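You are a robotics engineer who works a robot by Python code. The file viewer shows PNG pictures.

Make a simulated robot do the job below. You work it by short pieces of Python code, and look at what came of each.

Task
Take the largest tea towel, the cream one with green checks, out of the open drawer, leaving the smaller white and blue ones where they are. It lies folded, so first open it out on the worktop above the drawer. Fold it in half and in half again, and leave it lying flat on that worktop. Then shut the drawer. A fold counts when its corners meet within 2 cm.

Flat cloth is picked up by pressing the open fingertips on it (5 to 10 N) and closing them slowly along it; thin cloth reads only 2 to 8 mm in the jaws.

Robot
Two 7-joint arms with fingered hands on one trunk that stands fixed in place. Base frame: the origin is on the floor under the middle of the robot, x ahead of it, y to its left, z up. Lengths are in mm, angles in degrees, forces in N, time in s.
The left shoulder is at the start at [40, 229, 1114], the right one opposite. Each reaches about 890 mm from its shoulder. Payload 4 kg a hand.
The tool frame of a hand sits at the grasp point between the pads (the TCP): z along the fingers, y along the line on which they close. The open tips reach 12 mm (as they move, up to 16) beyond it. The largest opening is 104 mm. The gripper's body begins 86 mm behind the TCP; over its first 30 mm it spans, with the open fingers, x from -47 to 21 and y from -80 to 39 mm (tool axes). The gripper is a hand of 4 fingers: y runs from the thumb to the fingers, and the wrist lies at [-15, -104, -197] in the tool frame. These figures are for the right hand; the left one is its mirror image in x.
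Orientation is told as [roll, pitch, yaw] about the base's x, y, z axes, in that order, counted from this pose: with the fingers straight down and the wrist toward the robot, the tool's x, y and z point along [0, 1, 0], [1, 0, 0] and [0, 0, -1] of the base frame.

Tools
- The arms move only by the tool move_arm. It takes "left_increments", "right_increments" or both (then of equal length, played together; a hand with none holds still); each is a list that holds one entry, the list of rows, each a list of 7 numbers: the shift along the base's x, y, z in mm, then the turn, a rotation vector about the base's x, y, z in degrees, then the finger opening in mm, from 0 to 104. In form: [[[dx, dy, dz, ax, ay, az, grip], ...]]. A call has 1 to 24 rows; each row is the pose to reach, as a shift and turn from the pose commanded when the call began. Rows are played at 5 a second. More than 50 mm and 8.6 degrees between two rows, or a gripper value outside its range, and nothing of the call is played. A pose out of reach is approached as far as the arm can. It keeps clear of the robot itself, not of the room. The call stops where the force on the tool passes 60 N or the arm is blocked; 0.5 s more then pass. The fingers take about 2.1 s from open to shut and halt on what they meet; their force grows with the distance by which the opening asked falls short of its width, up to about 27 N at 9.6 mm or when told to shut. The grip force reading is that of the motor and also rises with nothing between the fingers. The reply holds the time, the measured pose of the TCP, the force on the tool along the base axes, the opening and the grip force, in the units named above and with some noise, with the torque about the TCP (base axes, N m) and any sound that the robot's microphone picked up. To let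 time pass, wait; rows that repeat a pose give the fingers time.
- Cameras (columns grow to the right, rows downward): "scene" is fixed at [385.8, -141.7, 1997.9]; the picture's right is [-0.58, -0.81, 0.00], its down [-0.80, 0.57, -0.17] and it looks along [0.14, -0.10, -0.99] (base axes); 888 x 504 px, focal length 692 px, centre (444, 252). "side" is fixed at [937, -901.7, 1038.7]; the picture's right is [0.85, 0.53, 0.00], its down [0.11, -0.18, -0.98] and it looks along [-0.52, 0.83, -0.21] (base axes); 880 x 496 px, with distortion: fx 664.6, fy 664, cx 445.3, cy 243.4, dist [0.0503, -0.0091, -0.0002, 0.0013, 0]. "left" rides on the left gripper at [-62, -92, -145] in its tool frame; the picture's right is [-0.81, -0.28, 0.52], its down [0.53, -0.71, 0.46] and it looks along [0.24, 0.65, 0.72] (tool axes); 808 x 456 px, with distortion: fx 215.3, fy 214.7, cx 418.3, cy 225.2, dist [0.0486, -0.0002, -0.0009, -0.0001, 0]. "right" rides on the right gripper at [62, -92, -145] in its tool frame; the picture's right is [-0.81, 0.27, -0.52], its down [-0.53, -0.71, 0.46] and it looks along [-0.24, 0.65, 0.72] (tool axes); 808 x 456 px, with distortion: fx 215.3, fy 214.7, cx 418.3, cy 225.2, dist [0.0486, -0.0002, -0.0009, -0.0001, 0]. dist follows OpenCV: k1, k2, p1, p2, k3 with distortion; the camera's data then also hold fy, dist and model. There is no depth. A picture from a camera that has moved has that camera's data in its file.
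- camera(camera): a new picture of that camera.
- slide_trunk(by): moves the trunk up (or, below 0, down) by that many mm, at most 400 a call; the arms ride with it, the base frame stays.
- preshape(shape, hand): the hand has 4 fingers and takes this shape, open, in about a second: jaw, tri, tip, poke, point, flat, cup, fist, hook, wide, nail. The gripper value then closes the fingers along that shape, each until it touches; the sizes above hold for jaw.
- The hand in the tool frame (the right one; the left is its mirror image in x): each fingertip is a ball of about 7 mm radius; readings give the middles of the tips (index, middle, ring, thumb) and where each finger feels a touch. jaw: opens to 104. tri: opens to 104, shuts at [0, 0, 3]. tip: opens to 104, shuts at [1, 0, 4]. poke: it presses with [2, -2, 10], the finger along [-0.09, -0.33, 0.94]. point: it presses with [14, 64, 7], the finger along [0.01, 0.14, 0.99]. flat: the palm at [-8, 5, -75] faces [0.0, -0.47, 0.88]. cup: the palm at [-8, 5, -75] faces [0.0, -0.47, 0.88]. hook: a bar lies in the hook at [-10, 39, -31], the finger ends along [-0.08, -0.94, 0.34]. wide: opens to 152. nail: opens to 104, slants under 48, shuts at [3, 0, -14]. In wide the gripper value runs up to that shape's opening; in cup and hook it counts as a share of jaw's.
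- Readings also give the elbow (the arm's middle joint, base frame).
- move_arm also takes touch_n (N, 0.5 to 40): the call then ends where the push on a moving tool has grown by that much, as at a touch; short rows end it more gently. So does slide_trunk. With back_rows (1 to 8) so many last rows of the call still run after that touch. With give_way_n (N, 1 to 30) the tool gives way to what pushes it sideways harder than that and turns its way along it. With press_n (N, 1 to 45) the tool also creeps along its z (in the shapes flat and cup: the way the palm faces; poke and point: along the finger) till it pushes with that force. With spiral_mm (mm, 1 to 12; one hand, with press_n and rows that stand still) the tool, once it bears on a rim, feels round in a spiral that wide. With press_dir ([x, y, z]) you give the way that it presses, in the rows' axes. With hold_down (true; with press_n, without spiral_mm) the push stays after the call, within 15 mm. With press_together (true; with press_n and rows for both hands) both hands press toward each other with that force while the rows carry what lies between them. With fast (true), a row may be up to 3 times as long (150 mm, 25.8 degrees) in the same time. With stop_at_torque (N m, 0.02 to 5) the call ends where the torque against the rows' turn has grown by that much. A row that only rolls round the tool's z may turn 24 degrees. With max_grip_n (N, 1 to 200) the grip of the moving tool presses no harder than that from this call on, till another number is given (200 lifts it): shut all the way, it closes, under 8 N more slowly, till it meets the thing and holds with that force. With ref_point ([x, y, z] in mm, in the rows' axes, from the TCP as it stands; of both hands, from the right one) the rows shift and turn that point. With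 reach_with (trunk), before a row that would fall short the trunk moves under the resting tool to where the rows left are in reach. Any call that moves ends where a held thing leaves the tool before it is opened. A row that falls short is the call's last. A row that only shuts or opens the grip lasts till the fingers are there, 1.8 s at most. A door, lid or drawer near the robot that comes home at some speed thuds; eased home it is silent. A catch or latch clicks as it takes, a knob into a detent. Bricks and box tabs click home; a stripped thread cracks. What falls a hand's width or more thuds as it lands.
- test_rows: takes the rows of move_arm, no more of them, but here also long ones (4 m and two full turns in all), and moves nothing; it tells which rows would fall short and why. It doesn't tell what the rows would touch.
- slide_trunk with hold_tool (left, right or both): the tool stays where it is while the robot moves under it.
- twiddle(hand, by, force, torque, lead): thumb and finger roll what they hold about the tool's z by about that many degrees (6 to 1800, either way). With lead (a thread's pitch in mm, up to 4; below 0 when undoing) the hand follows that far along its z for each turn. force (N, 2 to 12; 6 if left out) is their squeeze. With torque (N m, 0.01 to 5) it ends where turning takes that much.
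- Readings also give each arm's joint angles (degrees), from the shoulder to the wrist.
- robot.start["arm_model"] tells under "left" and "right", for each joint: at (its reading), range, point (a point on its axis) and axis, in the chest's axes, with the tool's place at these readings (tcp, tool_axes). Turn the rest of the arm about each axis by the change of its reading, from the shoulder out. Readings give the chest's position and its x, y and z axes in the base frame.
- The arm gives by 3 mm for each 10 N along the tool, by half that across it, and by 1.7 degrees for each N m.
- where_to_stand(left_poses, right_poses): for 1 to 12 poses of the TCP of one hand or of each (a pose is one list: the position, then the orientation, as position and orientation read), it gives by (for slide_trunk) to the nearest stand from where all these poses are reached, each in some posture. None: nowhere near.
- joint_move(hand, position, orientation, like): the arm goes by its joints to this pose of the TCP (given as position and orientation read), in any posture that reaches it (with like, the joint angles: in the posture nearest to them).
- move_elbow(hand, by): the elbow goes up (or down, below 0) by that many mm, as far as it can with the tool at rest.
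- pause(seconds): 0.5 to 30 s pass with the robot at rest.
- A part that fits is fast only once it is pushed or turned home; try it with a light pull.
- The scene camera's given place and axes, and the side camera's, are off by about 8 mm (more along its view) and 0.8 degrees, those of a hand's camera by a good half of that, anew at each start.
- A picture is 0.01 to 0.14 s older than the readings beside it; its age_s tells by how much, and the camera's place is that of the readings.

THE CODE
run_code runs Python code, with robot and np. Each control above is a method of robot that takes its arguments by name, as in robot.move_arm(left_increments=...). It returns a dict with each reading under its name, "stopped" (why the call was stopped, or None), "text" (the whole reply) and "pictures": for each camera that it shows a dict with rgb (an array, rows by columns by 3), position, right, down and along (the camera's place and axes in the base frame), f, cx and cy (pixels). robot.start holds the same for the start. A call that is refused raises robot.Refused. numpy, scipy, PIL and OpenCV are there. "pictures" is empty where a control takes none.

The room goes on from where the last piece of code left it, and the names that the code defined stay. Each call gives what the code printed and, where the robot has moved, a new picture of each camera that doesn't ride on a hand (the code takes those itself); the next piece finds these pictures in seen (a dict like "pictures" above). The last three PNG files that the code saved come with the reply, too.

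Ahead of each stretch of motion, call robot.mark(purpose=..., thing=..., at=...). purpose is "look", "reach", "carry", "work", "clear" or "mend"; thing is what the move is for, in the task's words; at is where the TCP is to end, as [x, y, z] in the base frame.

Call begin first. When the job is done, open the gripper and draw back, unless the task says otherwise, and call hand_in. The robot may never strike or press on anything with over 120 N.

Request:
begin()

```text
The code runs in /workdir/runs/start0.
time_s: 0.0
left_position: [594.8, 47.4, 930.1]
left_orientation: [0.0, 0.1, 0.1]
left_wrist_force: [-0.8, 0.5, -0.7]
left_wrist_torque: [0.0, 0.04, 0.01]
left_gripper_width: 103.5
left_grasp_force: 0.1
left_shape: jaw
left_fingertips: [[-5.5, 57.5, 3.9], [11.2, 59.4, 4.2], [28.5, 60.2, 0.5], [0.4, -58.9, 2.6]]
left_joint angles: [56.5, 11.0, -41.8, 100.9, 21.4, -107.1, 45.3]
left_elbow: [337.4, 273.0, 943.5]
right_position: [475.7, -407.2, 941.4]
right_orientation: [0.3, 0.1, 0.2]
right_wrist_force: [0.8, 0.2, 0.0]
right_wrist_torque: [-0.01, 0.04, 0.01]
right_gripper_width: 103.4
right_grasp_force: 0.1
right_shape: jaw
right_fingertips: [[6.0, 58.2, 2.5], [-10.5, 59.7, 3.7], [-27.9, 58.8, 0.0], [0.0, -59.2, 2.6]]
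right_joint angles: [-5.4, 115.0, -5.1, 122.5, 77.3, -37.7, 47.7]
right_elbow: [80.8, -542.9, 1255.2]
trunk travel left (down, up): [-320.0, 187.0]
chest position: [14.5, 0.0, 1113.5]
chest axes: [[0.9999, -0.0002, -0.0135], [0.0002, 1.0, 0.0], [0.0135, 0.0, 0.9999]]
at 0 s; pictures: scene, side
```

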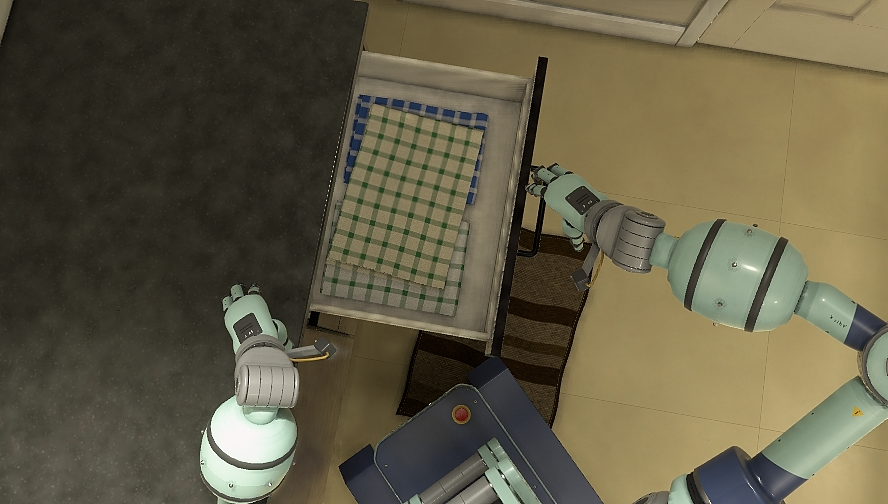

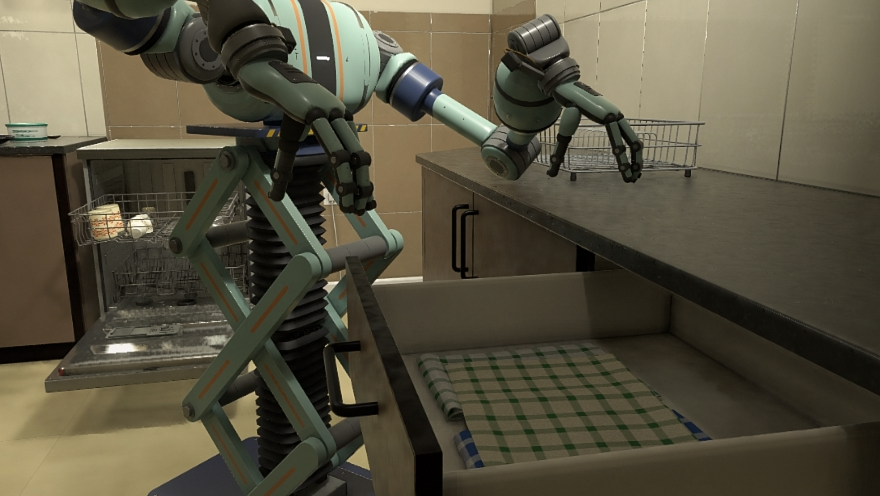

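```python
import numpy as np, cv2
from PIL import Image
print(robot.start.keys())
for k,v in robot.start['pictures'].items():
    print(k,{a:b for a,b in v.items() if a!='rgb'})
print(robot.start['arm_model'])
def save(img,name,scale=1,crop=None):
    if crop: img=img[crop[1]:crop[3],crop[0]:crop[2]]
    im=Image.fromarray(np.ascontiguousarray(img))
    if scale!=1: im=im.resize((int(im.width*scale),int(im.height*scale)),Image.LANCZOS)
    im.save(name)
pl=robot.camera(camera='left'); pr=robot.camera(camera='right')
print(pl.keys())
print(pl['text'])
save(pl['pictures']['left']['rgb'],'l.png',1.5);save(pr['pictures']['right']['rgb'],'r.png',1.5)
save(robot.start['pictures']['scene']['rgb'],'s.png',3.5,(290,40,570,370))
```

```text
dict_keys(['stopped', 'text', 'time_s', 'left_position', 'left_orientation', 'left_wrist_force', 'left_wrist_torque', 'left_gripper_width', 'left_grasp_force', 'left_shape', 'left_fingertips', 'left_joint angles', 'left_elbow', 'right_position', 'right_orientation', 'right_wrist_force', 'right_wrist_torque', 'right_gripper_width', 'right_grasp_force', 'right_shape', 'right_fingertips', 'right_joint angles', 'right_elbow', 'trunk travel left (down, up)', 'chest position', 'chest axes', 'pictures', 'arm_model'])
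scene {'position': array([ 385.8, -141.7, 1997.9]), 'right': array([-0.5808, -0.8141,  0.    ]), 'down': array([-0.802 ,  0.5722, -0.1715]), 'along': array([ 0.1396, -0.0996, -0.9852]), 'f': 692.4, 'cx': 444.0, 'cy': 252.0, 'age_s': 0.121}
right {'position': array([ 384.9, -344.8, 1087.5]), 'right': array([ 0.2793, -0.8112,  0.5136]), 'down': array([-0.7126, -0.5336, -0.4554]), 'along': array([ 0.6435, -0.2389, -0.7273]), 'f': 215.3, 'cx': 418.3, 'cy': 225.2, 'fy': 214.7, 'dist': array([ 0.0486, -0.0002, -0.0009, -0.0001,  0.    ]), 'model': 'radial', 'age_s': 0.04}
left {'position': array([ 506.3,  -14.5, 1075.1]), 'right': array([-0.2749, -0.8106, -0.5171]), 'down': array([-0.7142,  0.5322, -0.4545]), 'along': array([ 0.6436,  0.2445, -0.7253]), 'f': 215.3, 'cx': 418.3, 'cy': 225.2, 'fy': 214.7, 'dist': array([ 0.0486, -0.0002, -0.0009, -0.0001,  0.    ]), 'model': 'radial', 'age_s': 0.027}
side {'position': array([ 937. , -901.7, 1038.7]), 'right': array([0.849 , 0.5284, 0.    ]), 'down': array([ 0.11  , -0.1767, -0.9781]), 'along': array([-0.5169,  0.8304, -0.2081]), 'f': 664.6, 'cx': 445.3, 'cy': 243.4, 'fy': 664.0, 'dist': array([ 0.0503, -0.0091, -0.0002,  0.0013,  0.    ]), 'model': 'radial', 'age_s': 0.072}
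{'left': {'at': [56.48, 10.97, -41.82, 100.88, 21.38, -107.07, 45.27], 'range': [[-66.0, 170.0], [-23.0, 147.0], [-147.0, 147.0], [2.0, 144.0], [-164.0, 164.0], [-115.0, 115.0], [-172.0, 172.0]], 'point': [[24.9, 158.0, 0.7], [24.9, 228.9, 0.7], [110.3, 248.6, -54.2], [324.9, 274.6, -165.3], [387.3, 208.0, -112.5], [461.3, 62.4, 26.6], [495.5, 62.4, -16.4]], 'axis': [[0.0, -1.0, 0.0], [0.5409, 0.0, 0.8411], [-0.8257, -0.1902, 0.531], [-0.2414, -0.7317, -0.6374], [-0.3448, 0.6787, -0.6484], [-0.5554, -0.7044, -0.4419], [-0.6222, -0.0006, 0.7829]], 'slides': [False, False, False, False, False, False, False], 'tcp': [570.8, 47.5, -167.9], 'tool_axes': [[-0.0011, 1.0, -0.0002], [0.9997, 0.0011, 0.0258], [0.0258, -0.0001, -0.9997]]}, 'right': {'at': [-5.38, 115.02, -5.14, 122.47, 77.33, -37.67, 47.69], 'range': [[-66.0, 170.0], [-23.0, 147.0], [-147.0, 147.0], [2.0, 144.0], [-164.0, 164.0], [-115.0, 115.0], [-172.0, 172.0]], 'point': [[24.9, -157.9, 0.7], [24.9, -228.9, 0.7], [28.4, -322.5, 44.3], [66.6, -542.2, 141.1], [165.8, -520.2, 112.7], [340.3, -422.7, 35.0], [374.6, -422.5, -8.0]], 'axis': [[0.0, -1.0, 0.0], [-0.9968, 0.0, 0.0802], [0.0339, -0.9061, 0.4216], [0.1618, 0.4213, 0.8924], [0.8138, 0.4545, -0.3621], [0.58, -0.6733, 0.4585], [0.6225, 0.0034, -0.7826]], 'slides': [False, False, False, False, False, False, False], 'tcp': [449.9, -406.9, -159.4], 'tool_axes': [[-0.0019, 1.0, 0.0028], [0.9997, 0.0018, 0.0262], [0.0262, 0.0029, -0.9997]]}}
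dict_keys(['stopped', 'text', 'taken', 'pictures'])
taken
at 0 s; pictures: l.png, r.png, s.png
```

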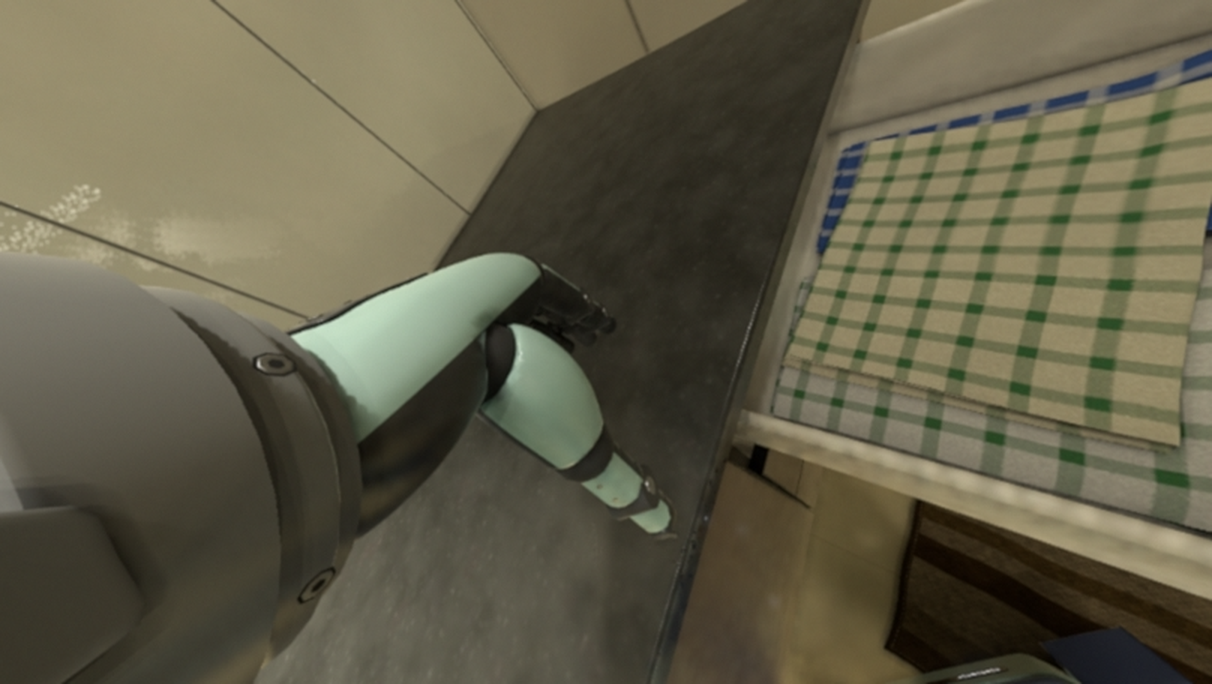

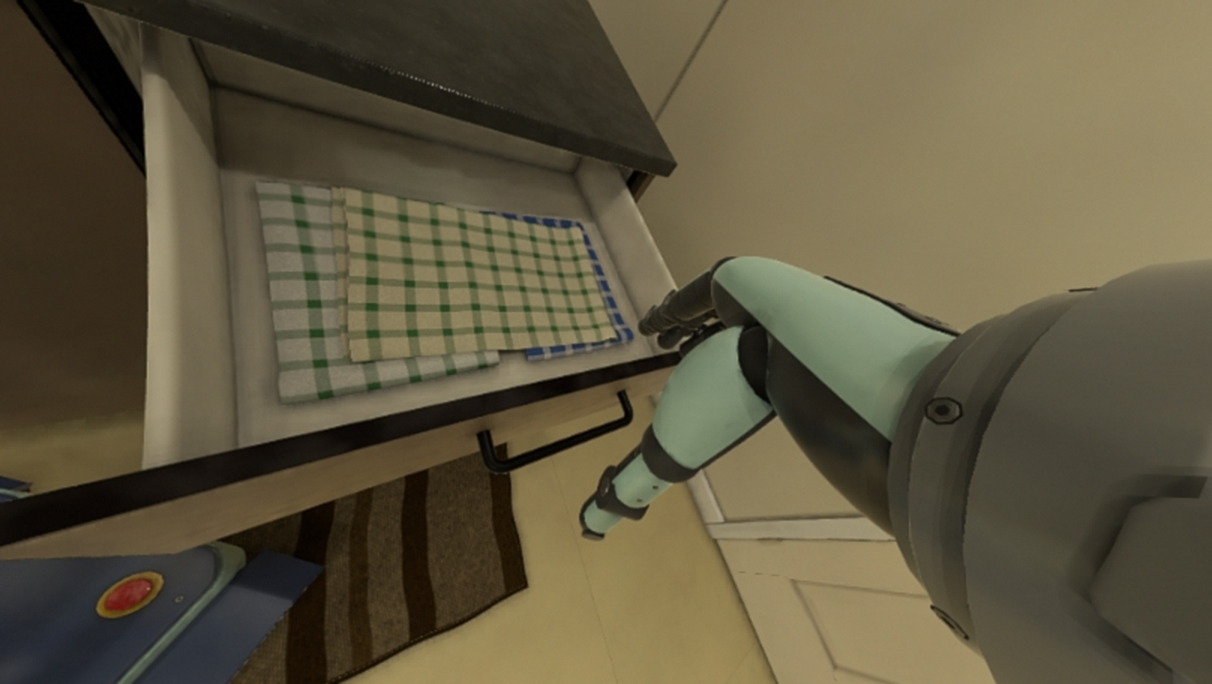

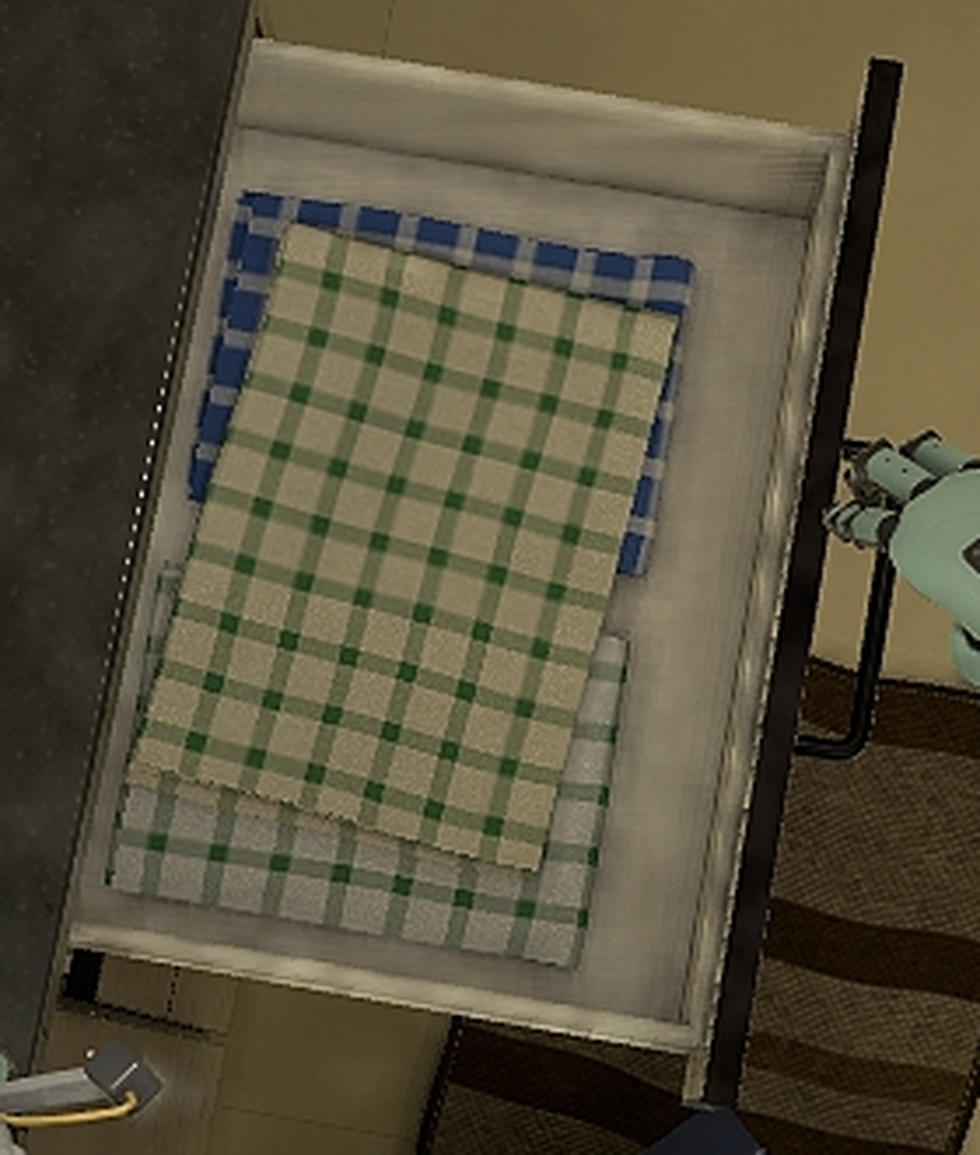

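```python
P0=robot.start['pictures']
def ray(c,u,v):
    fy=c.get('fy',c['f'])
    if 'dist' in c:
        K=np.array([[c['f'],0,c['cx']],[0,fy,c['cy']],[0,0,1.]])
        p=cv2.undistortPointsIter(np.array([[[u,v]]],float),K,np.array(c['dist']),None,None,(3,100,1e-9))[0,0]
    else: p=[(u-c['cx'])/c['f'],(v-c['cy'])/fy]
    d=p[0]*np.array(c['right'])+p[1]*np.array(c['down'])+np.array(c['along'])
    return np.array(c['position'],float),d/np.linalg.norm(d)
def atz(c,u,v,z):
    o,d=ray(c,u,v); return o+d*(z-o[2])/d[2]
def proj(c,p):
    p=np.atleast_2d(np.array(p,float))-c['position']
    x=p@c['right']/(p@c['along']); y=p@c['down']/(p@c['along'])
    if 'dist' in c:
        k1,k2,p1,p2,k3=c['dist']; r2=x*x+y*y; s=1+k1*r2+k2*r2**2+k3*r2**3
        x,y=x*s+2*p1*x*y+p2*(r2+2*x*x), y*s+p1*(r2+2*y*y)+2*p2*x*y
    return np.squeeze(np.stack([c['f']*x+c['cx'],c.get('fy',c['f'])*y+c['cy']],-1))
def tri(obs):
    A=np.zeros((3,3));b=np.zeros(3);rs=[]
    for c,u,v in obs:
        o,d=ray(c,u,v);M=np.eye(3)-np.outer(d,d);A+=M;b+=M@o;rs.append((o,M))
    p=np.linalg.solve(A,b)
    return p.round(1),[round(float(np.linalg.norm(M@(p-o))),1) for o,M in rs]
save(pl['pictures']['left']['rgb'],'l.png',4,(490,20,808,360))
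save(pr['pictures']['right']['rgb'],'r.png',4.5,(140,90,460,330))
save(P0['side']['rgb'],'s.png',3.5,(320,250,780,496))
```

```text
at 0 s; pictures: l.png, r.png, s.png
```

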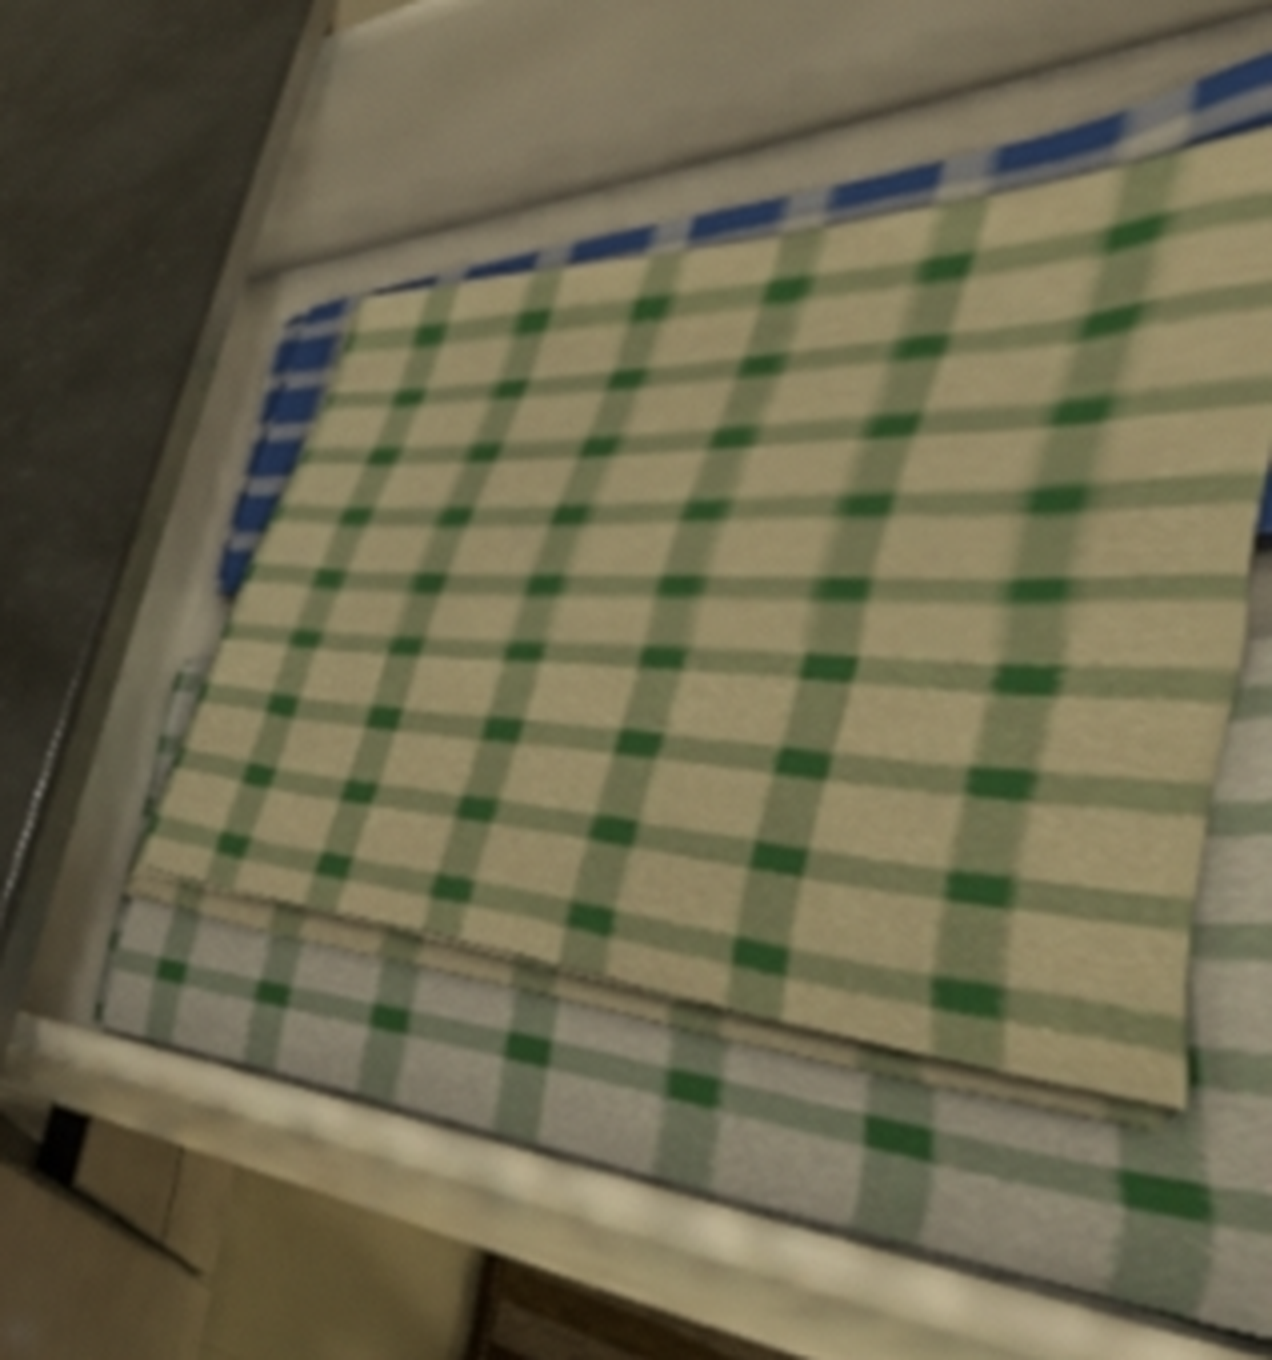

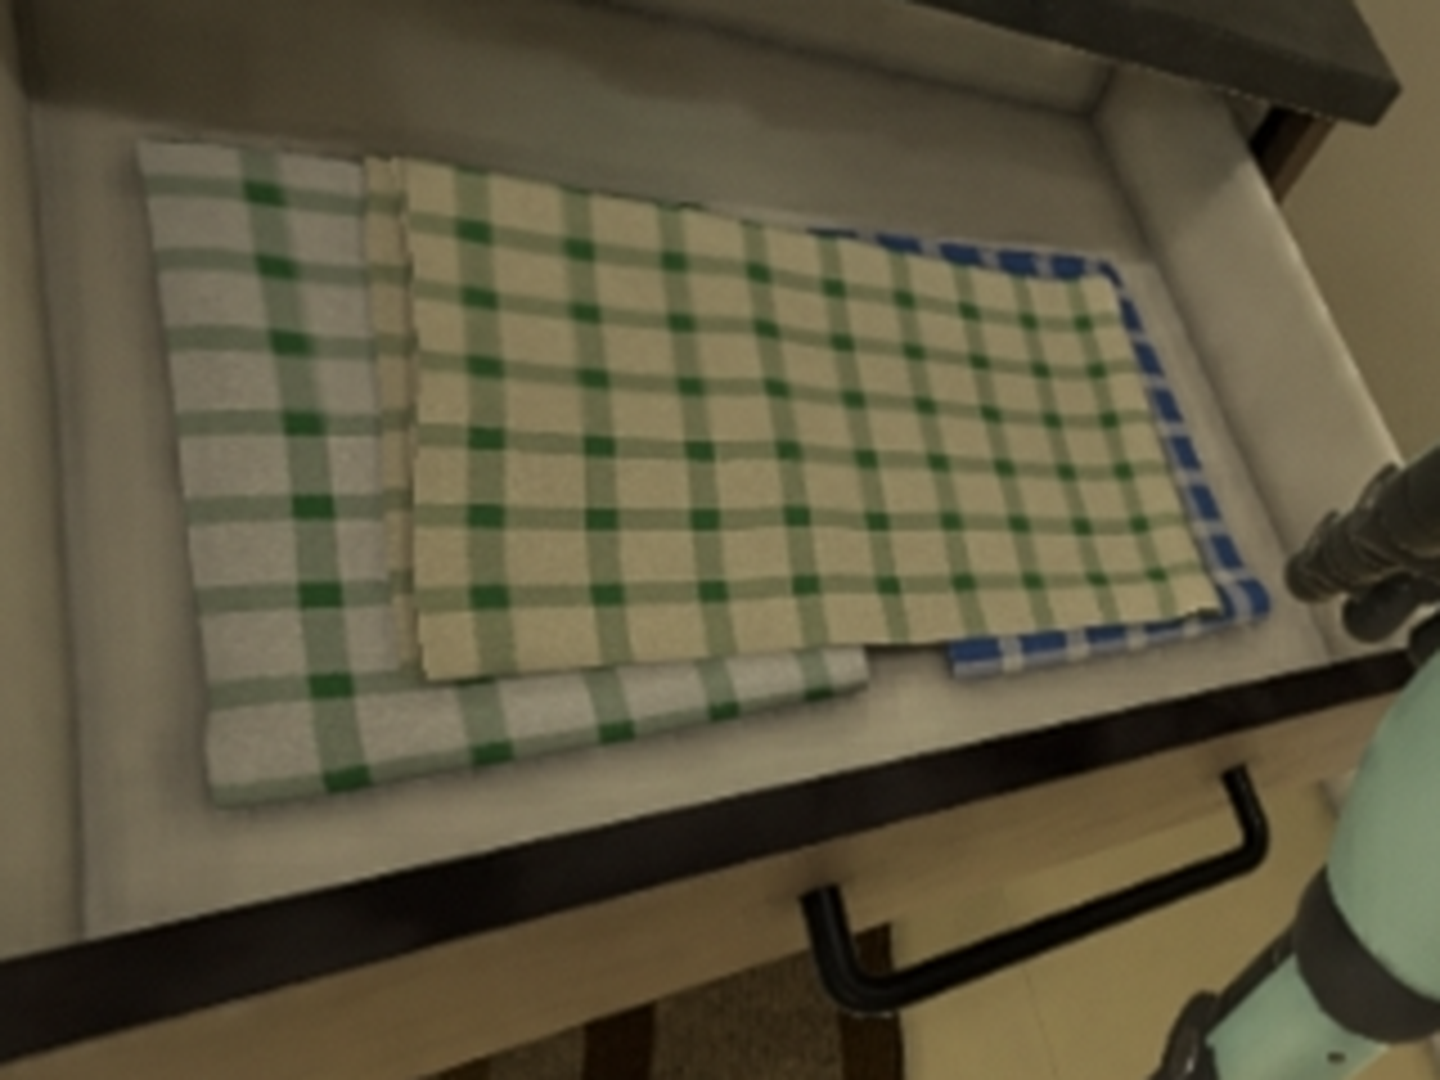

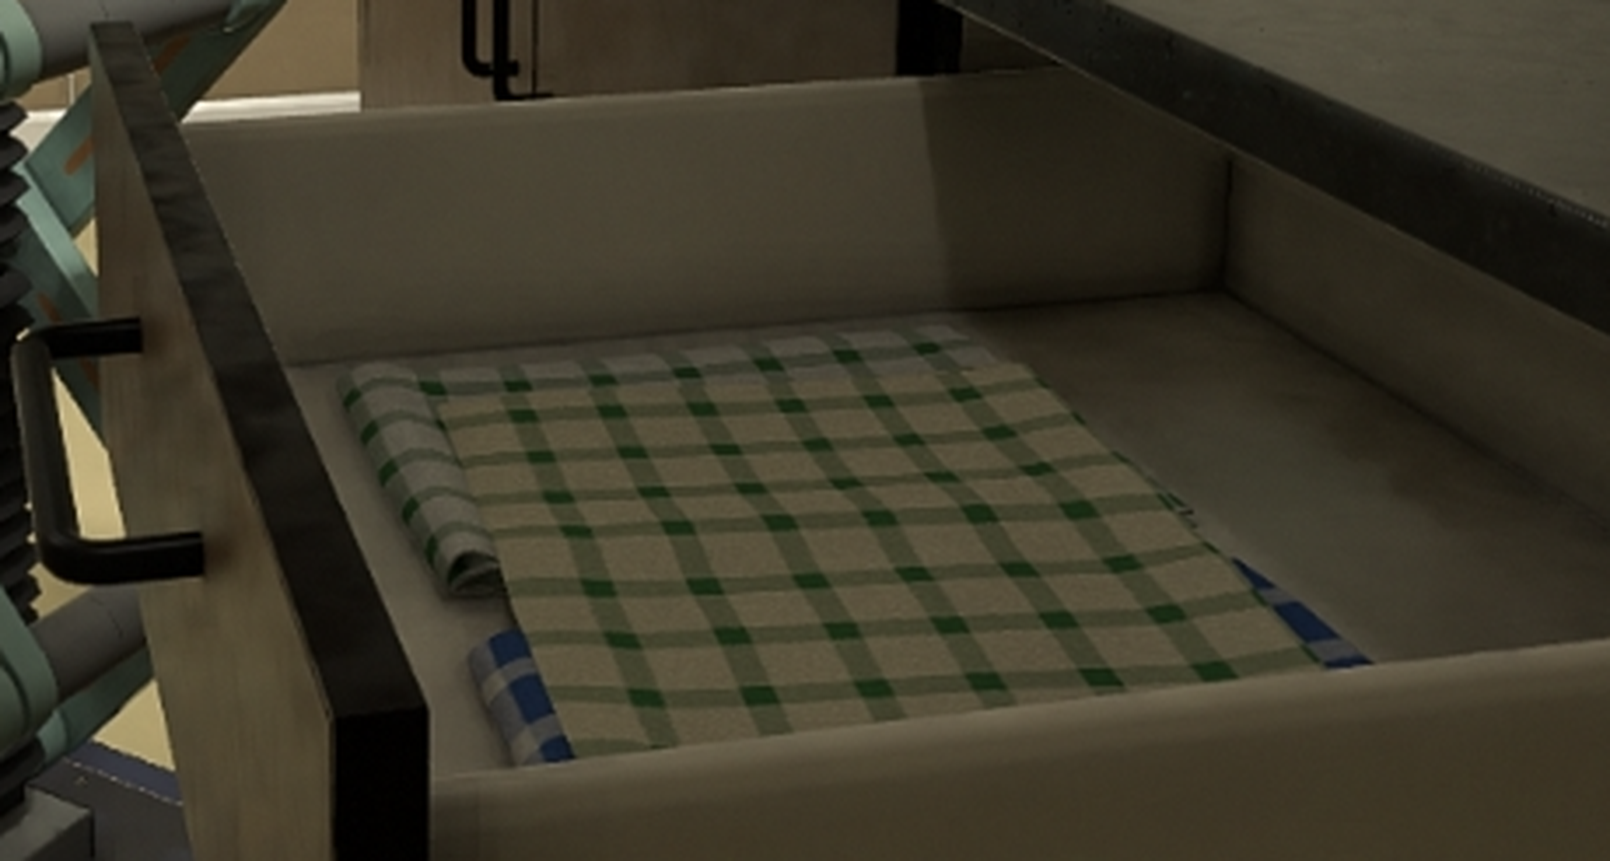

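```python
S=P0['scene'];D=P0['side'];Lc=pl['pictures']['left'];Rc=pr['pictures']['right']
def s_(u,v): return (S,290+u/3.5-.36,40+v/3.5-.36)
def l_(u,v): return (Lc,490+u/4-.37,20+v/4-.37)
def r_(u,v): return (Rc,140+u/4.5-.39,90+v/4.5-.39)
def d_(u,v): return (D,320+u/3.5-.36,250+v/3.5-.36)
print('near-right corner',tri([s_(540,869),l_(1185,1108),r_(425,680),d_(440,402)]))
print('near-left corner top',tri([s_(132,765),l_(140,870),r_(402,158),d_(1025,365)]))
print('far-left',tri([s_(288,224),l_(358,297),r_(1110,277)]))
print('far-right',tri([s_(677,316),r_(1222,607)]))
print('dot nr',tri([s_(493,826),l_(967,997),r_(488,597),d_(520,415)]))
print('dot nl',tri([s_(196,742),l_(232,845),r_(475,231),d_(965,395)]))
print('dot fl',tri([s_(330,281),l_(430,335),r_(1084,322)]))
print('dot fr',tri([s_(620,360),l_(1137,231),r_(1157,574)]))
print('white nr',tri([s_(575,967),r_(215,803)]))
print('white nl',tri([s_(107,884),r_(138,143),l_(100,1025)]))
print('handle far', tri([s_(845,447),r_(1235,770),d_(200,553)]))
print('handle near', tri([s_(797,745),r_(820,893),d_(138,335)]))
print('front far top', tri([s_(903,62),d_(333,715)]))
print('worktop far corner', tri([(S,368,2),r_(1398,88),(Lc,868/1.5,-5/1.5)]), tri([(S,368,2),r_(1398,88)]))
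```

```text
near-right corner (array([ 508.6, -217.3,  701.2]), [16.2, 12.2, 5.7, 5.8])
near-left corner top (array([681.8, -71.4, 705.1]), [15.4, 11.9, 5.1, 4.0])
far-left (array([ 897.7, -315.6,  697. ]), [14.7, 6.3, 9.3])
far-right (array([ 724.8, -467.5,  692.9]), [10.6, 10.6])
dot nr (array([ 541.6, -211.3,  701.6]), [15.4, 11.7, 5.4, 5.1])
dot nl (array([ 672.3, -106. ,  702.6]), [16.1, 12.5, 5.5, 4.2])
dot fl (array([ 858. , -318.3,  688.4]), [13.2, 4.7, 9.1])
dot fr (array([ 724.9, -427.6,  684.9]), [11.0, 1.4, 9.9])
white nr (array([ 452. , -214.3,  724.4]), [6.8, 6.8])
white nl (array([638.3, -21.8, 685.9]), [17.1, 7.2, 11.1])
handle far (array([ 594. , -474.9,  772.4]), [11.9, 10.0, 5.8])
handle near (array([ 481.2, -361.5,  774. ]), [10.4, 8.6, 5.7])
front far top (array([ 732.6, -612.9,  838.5]), [3.2, 3.2])
worktop far corner (array([1018.7, -397.6,  819.6]), [21.0, 23.5, 25.7]) (array([ 993.9, -398.2,  855.6]), [11.5, 11.5])
at 0 s; pictures: none, as the robot has not moved
```

```python
from scipy.spatial.transform import Rotation as Rot
R0=np.array([[0,1,0],[1,0,0],[0,0,-1.]]).T
def Rtool(rpy): return Rot.from_euler('xyz',rpy,degrees=True).as_matrix()@R0
def tips(st,h): return np.array(st[h+'_position'])+np.array(st[h+'_fingertips'])@Rtool(st[h+'_orientation']).T
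def avg(cam,n=6):
    ps=[robot.camera(camera=cam)['pictures'][cam] for i in range(n)]
    c=dict(ps[-1]); c['rgb']=np.mean([p['rgb'] for p in ps],0).round().astype(np.uint8)
    for k in ['position','right','down','along']: c[k]=np.mean([p[k] for p in ps],0)
    return c
S=avg('scene');D=avg('side');Lc=avg('left');Rc=avg('right')
def gam(img,g=0.7): return (255*(img/255.)**g).astype(np.uint8)
def zoom(c,crop,scale,pts=None,g=0.75,grid=0):
    im=np.array(Image.fromarray(gam(c['rgb'],g)[crop[1]:crop[3],crop[0]:crop[2]]).resize((int((crop[2]-crop[0])*scale),int((crop[3]-crop[1])*scale)),Image.BICUBIC))
    if pts is not None:
        for q in np.atleast_2d(proj(c,pts)):
            cv2.circle(im,(int((q[0]-crop[0]+.5)*scale),int((q[1]-crop[1]+.5)*scale)),3,(255,0,0),-1)
    return im
st=robot.start
a=zoom(S,(200,270,300,370),7,tips(st,'left'));b=zoom(S,(505,155,605,255),7,tips(st,'right'))
save(np.hstack([a,b]),'a.png')
a=zoom(D,(540,80,660,200),6,tips(st,'left'));b=zoom(D,(260,105,380,225),6,tips(st,'right'))
save(np.hstack([a,b]),'b.png')
print(proj(S,tips(st,'left')),proj(S,tips(st,'right')),proj(D,tips(st,'left')),proj(D,tips(st,'right')))
a=zoom(Lc,(510,200,808,340),5);b=zoom(Rc,(180,110,478,260),5)
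save(np.vstack([a,b]),'c.png')
```

```text
[[247.95155269 300.43763224]
 [238.28080124 305.71690958]
 [227.8487354  311.5821256 ]
 [285.8242068  364.42597676]] [[523.46332392 197.69058147]
 [531.16671536 191.21940751]
 [540.6292756  184.81612588]
 [571.94527649 255.20408746]] [[625.17340334 181.91032504]
 [629.9968925  181.03094608]
 [634.23807289 177.36888278]
 [550.66668099 175.97766767]] [[365.22677051 207.20145294]
 [355.61912676 210.95804076]
 [342.74234613 209.58298038]
 [273.36005698 198.70849702]]
at 0 s; pictures: a.png, b.png, c.png
```

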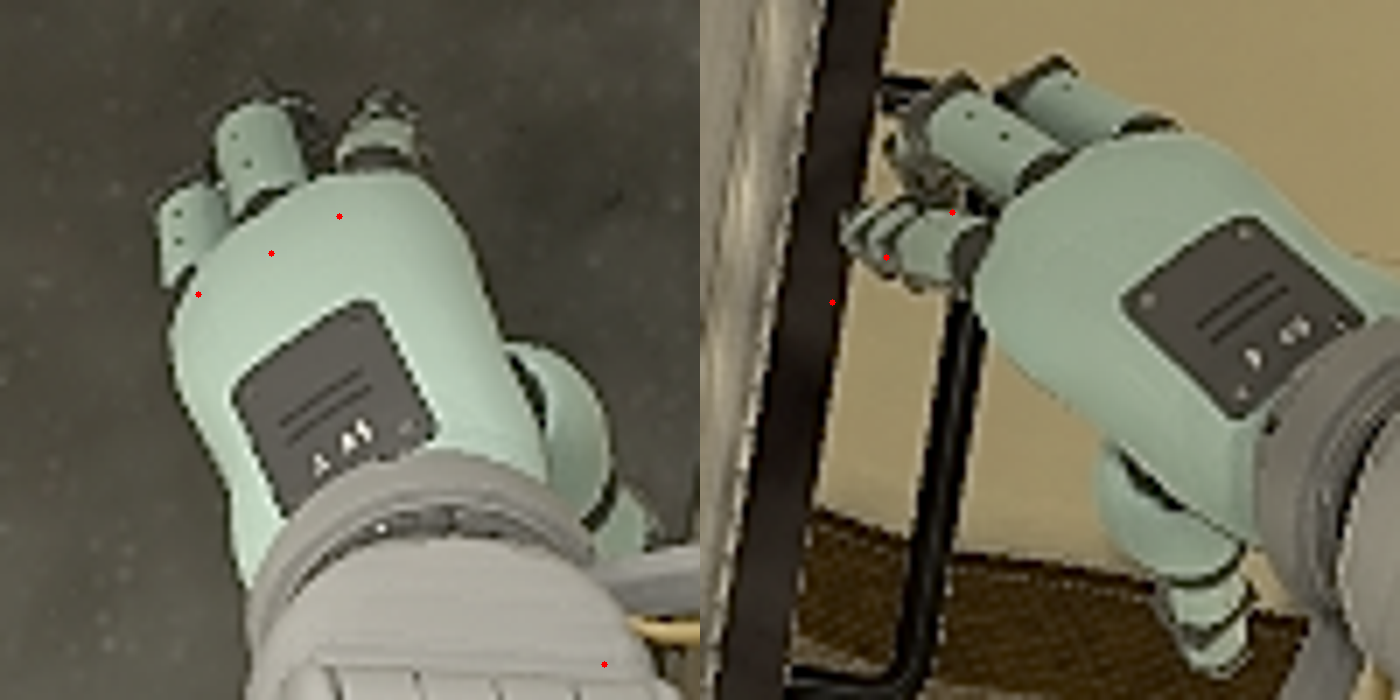

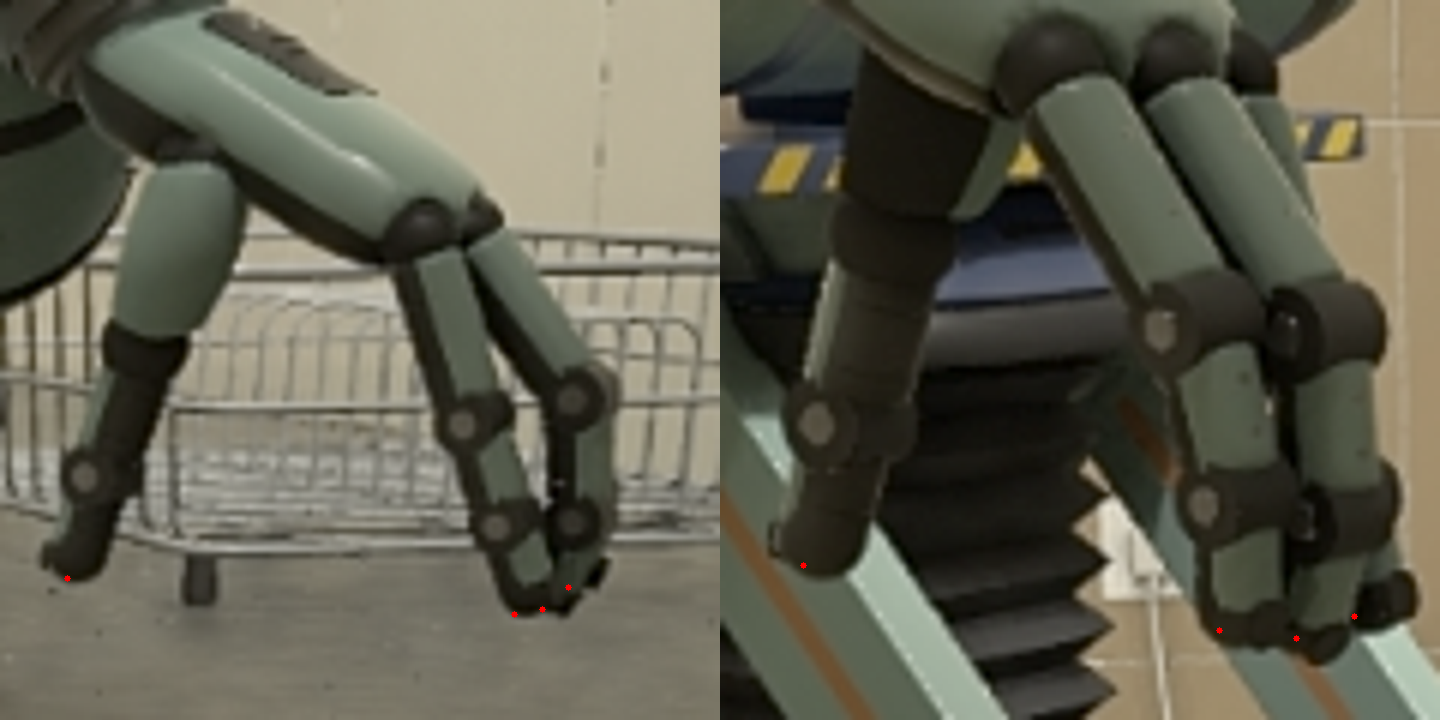

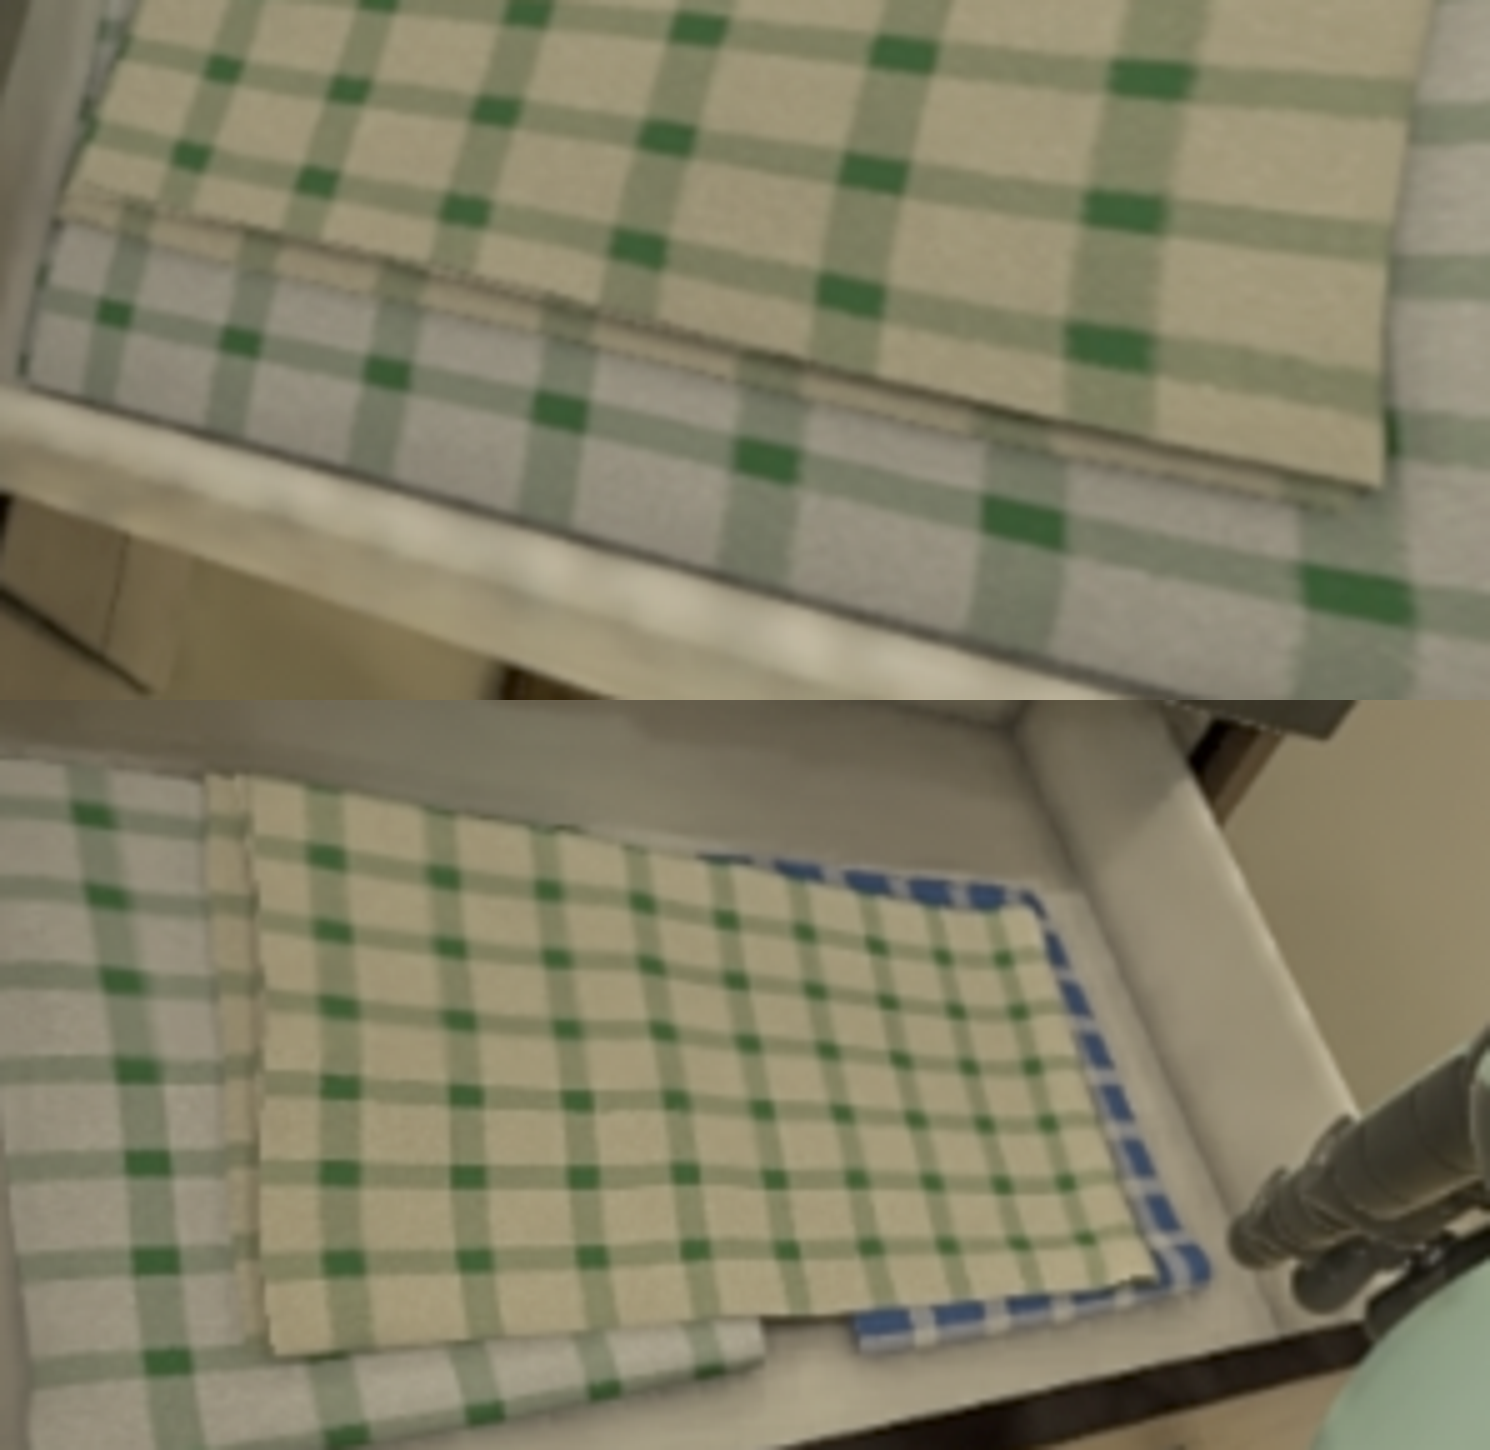

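```python
from scipy import ndimage as ndi
from scipy.optimize import least_squares
def refine_dot(c,u,v,r):
    img=c['rgb'].astype(float)
    g=img[...,1]/(img[...,0]+1)
    for it in range(4):
        x0,y0=int(round(u)),int(round(v))
        ys,xs=np.mgrid[y0-r:y0+r+1,x0-r:x0+r+1]
        if xs.min()<0 or ys.min()<0 or xs.max()>=g.shape[1] or ys.max()>=g.shape[0]: return None
        w=g[ys,xs]; m=w.max()
        if m<1.3: return None
        w=np.clip(w-(1.1+0.35*(m-1.1)),0,None)
        u,v=(w*xs).sum()/w.sum(),(w*ys).sum()/w.sum()
    return u,v
# corner dots: (i across from right 0..5, j along from near 0..8)
init={'S':(S,[s_(493,826),s_(196,742),s_(330,281),s_(620,360)],[(0,0),(5,0),(5,8),(0,8)],4),
'L':(Lc,[l_(967,997),l_(232,845),l_(430,335),l_(1137,231)],[(0,0),(5,0),(5,8),(0,8)],7),
'R':(Rc,[r_(488,597),r_(475,231),r_(1084,322),r_(1157,574)],[(0,0),(5,0),(5,8),(0,8)],5),
'D':(D,[d_(520,415),d_(965,395),d_(1215,670),d_(645,697)],[(0,0),(5,0),(5,6),(0,6)],7)}
dots={}
ims=[]
for k,(c,ps,ij,r) in init.items():
    H=cv2.getPerspectiveTransform(np.float32(ij),np.float32([p[1:] for p in ps]))
    im=cv2.resize(gam(c['rgb']),None,fx=3,fy=3)
    for i in range(6):
        for j in range(9):
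            if k=='D' and j>6: continue
            q=H@[i,j,1];q=q[:2]/q[2]
            d=refine_dot(c,q[0],q[1],r)
            if d: dots[(k,i,j)]=d; cv2.circle(im,(int(d[0]*3+1),int(d[1]*3+1)),3,(255,0,0),-1)
    a=np.array([v for kk,v in dots.items() if kk[0]==k]); print(k,len(a))
    x0,y0=(a.min(0)*3-60).astype(int);ims.append(cv2.resize(im[y0:int(a[:,1].max()*3+60),x0:int(a[:,0].max()*3+60)],(640,560)))
save(np.vstack([np.hstack(ims[:2]),np.hstack(ims[2:])]),'a.png')
a=zoom(Lc,(340,170,480,380),5,tips(st,'left'));b=zoom(Rc,(370,170,510,380),5,tips(st,'right'))
save(np.hstack([a,b]),'b.png')
```

```text
S 54
L 54
R 52
D 42
at 0 s; pictures: a.png, b.png
```

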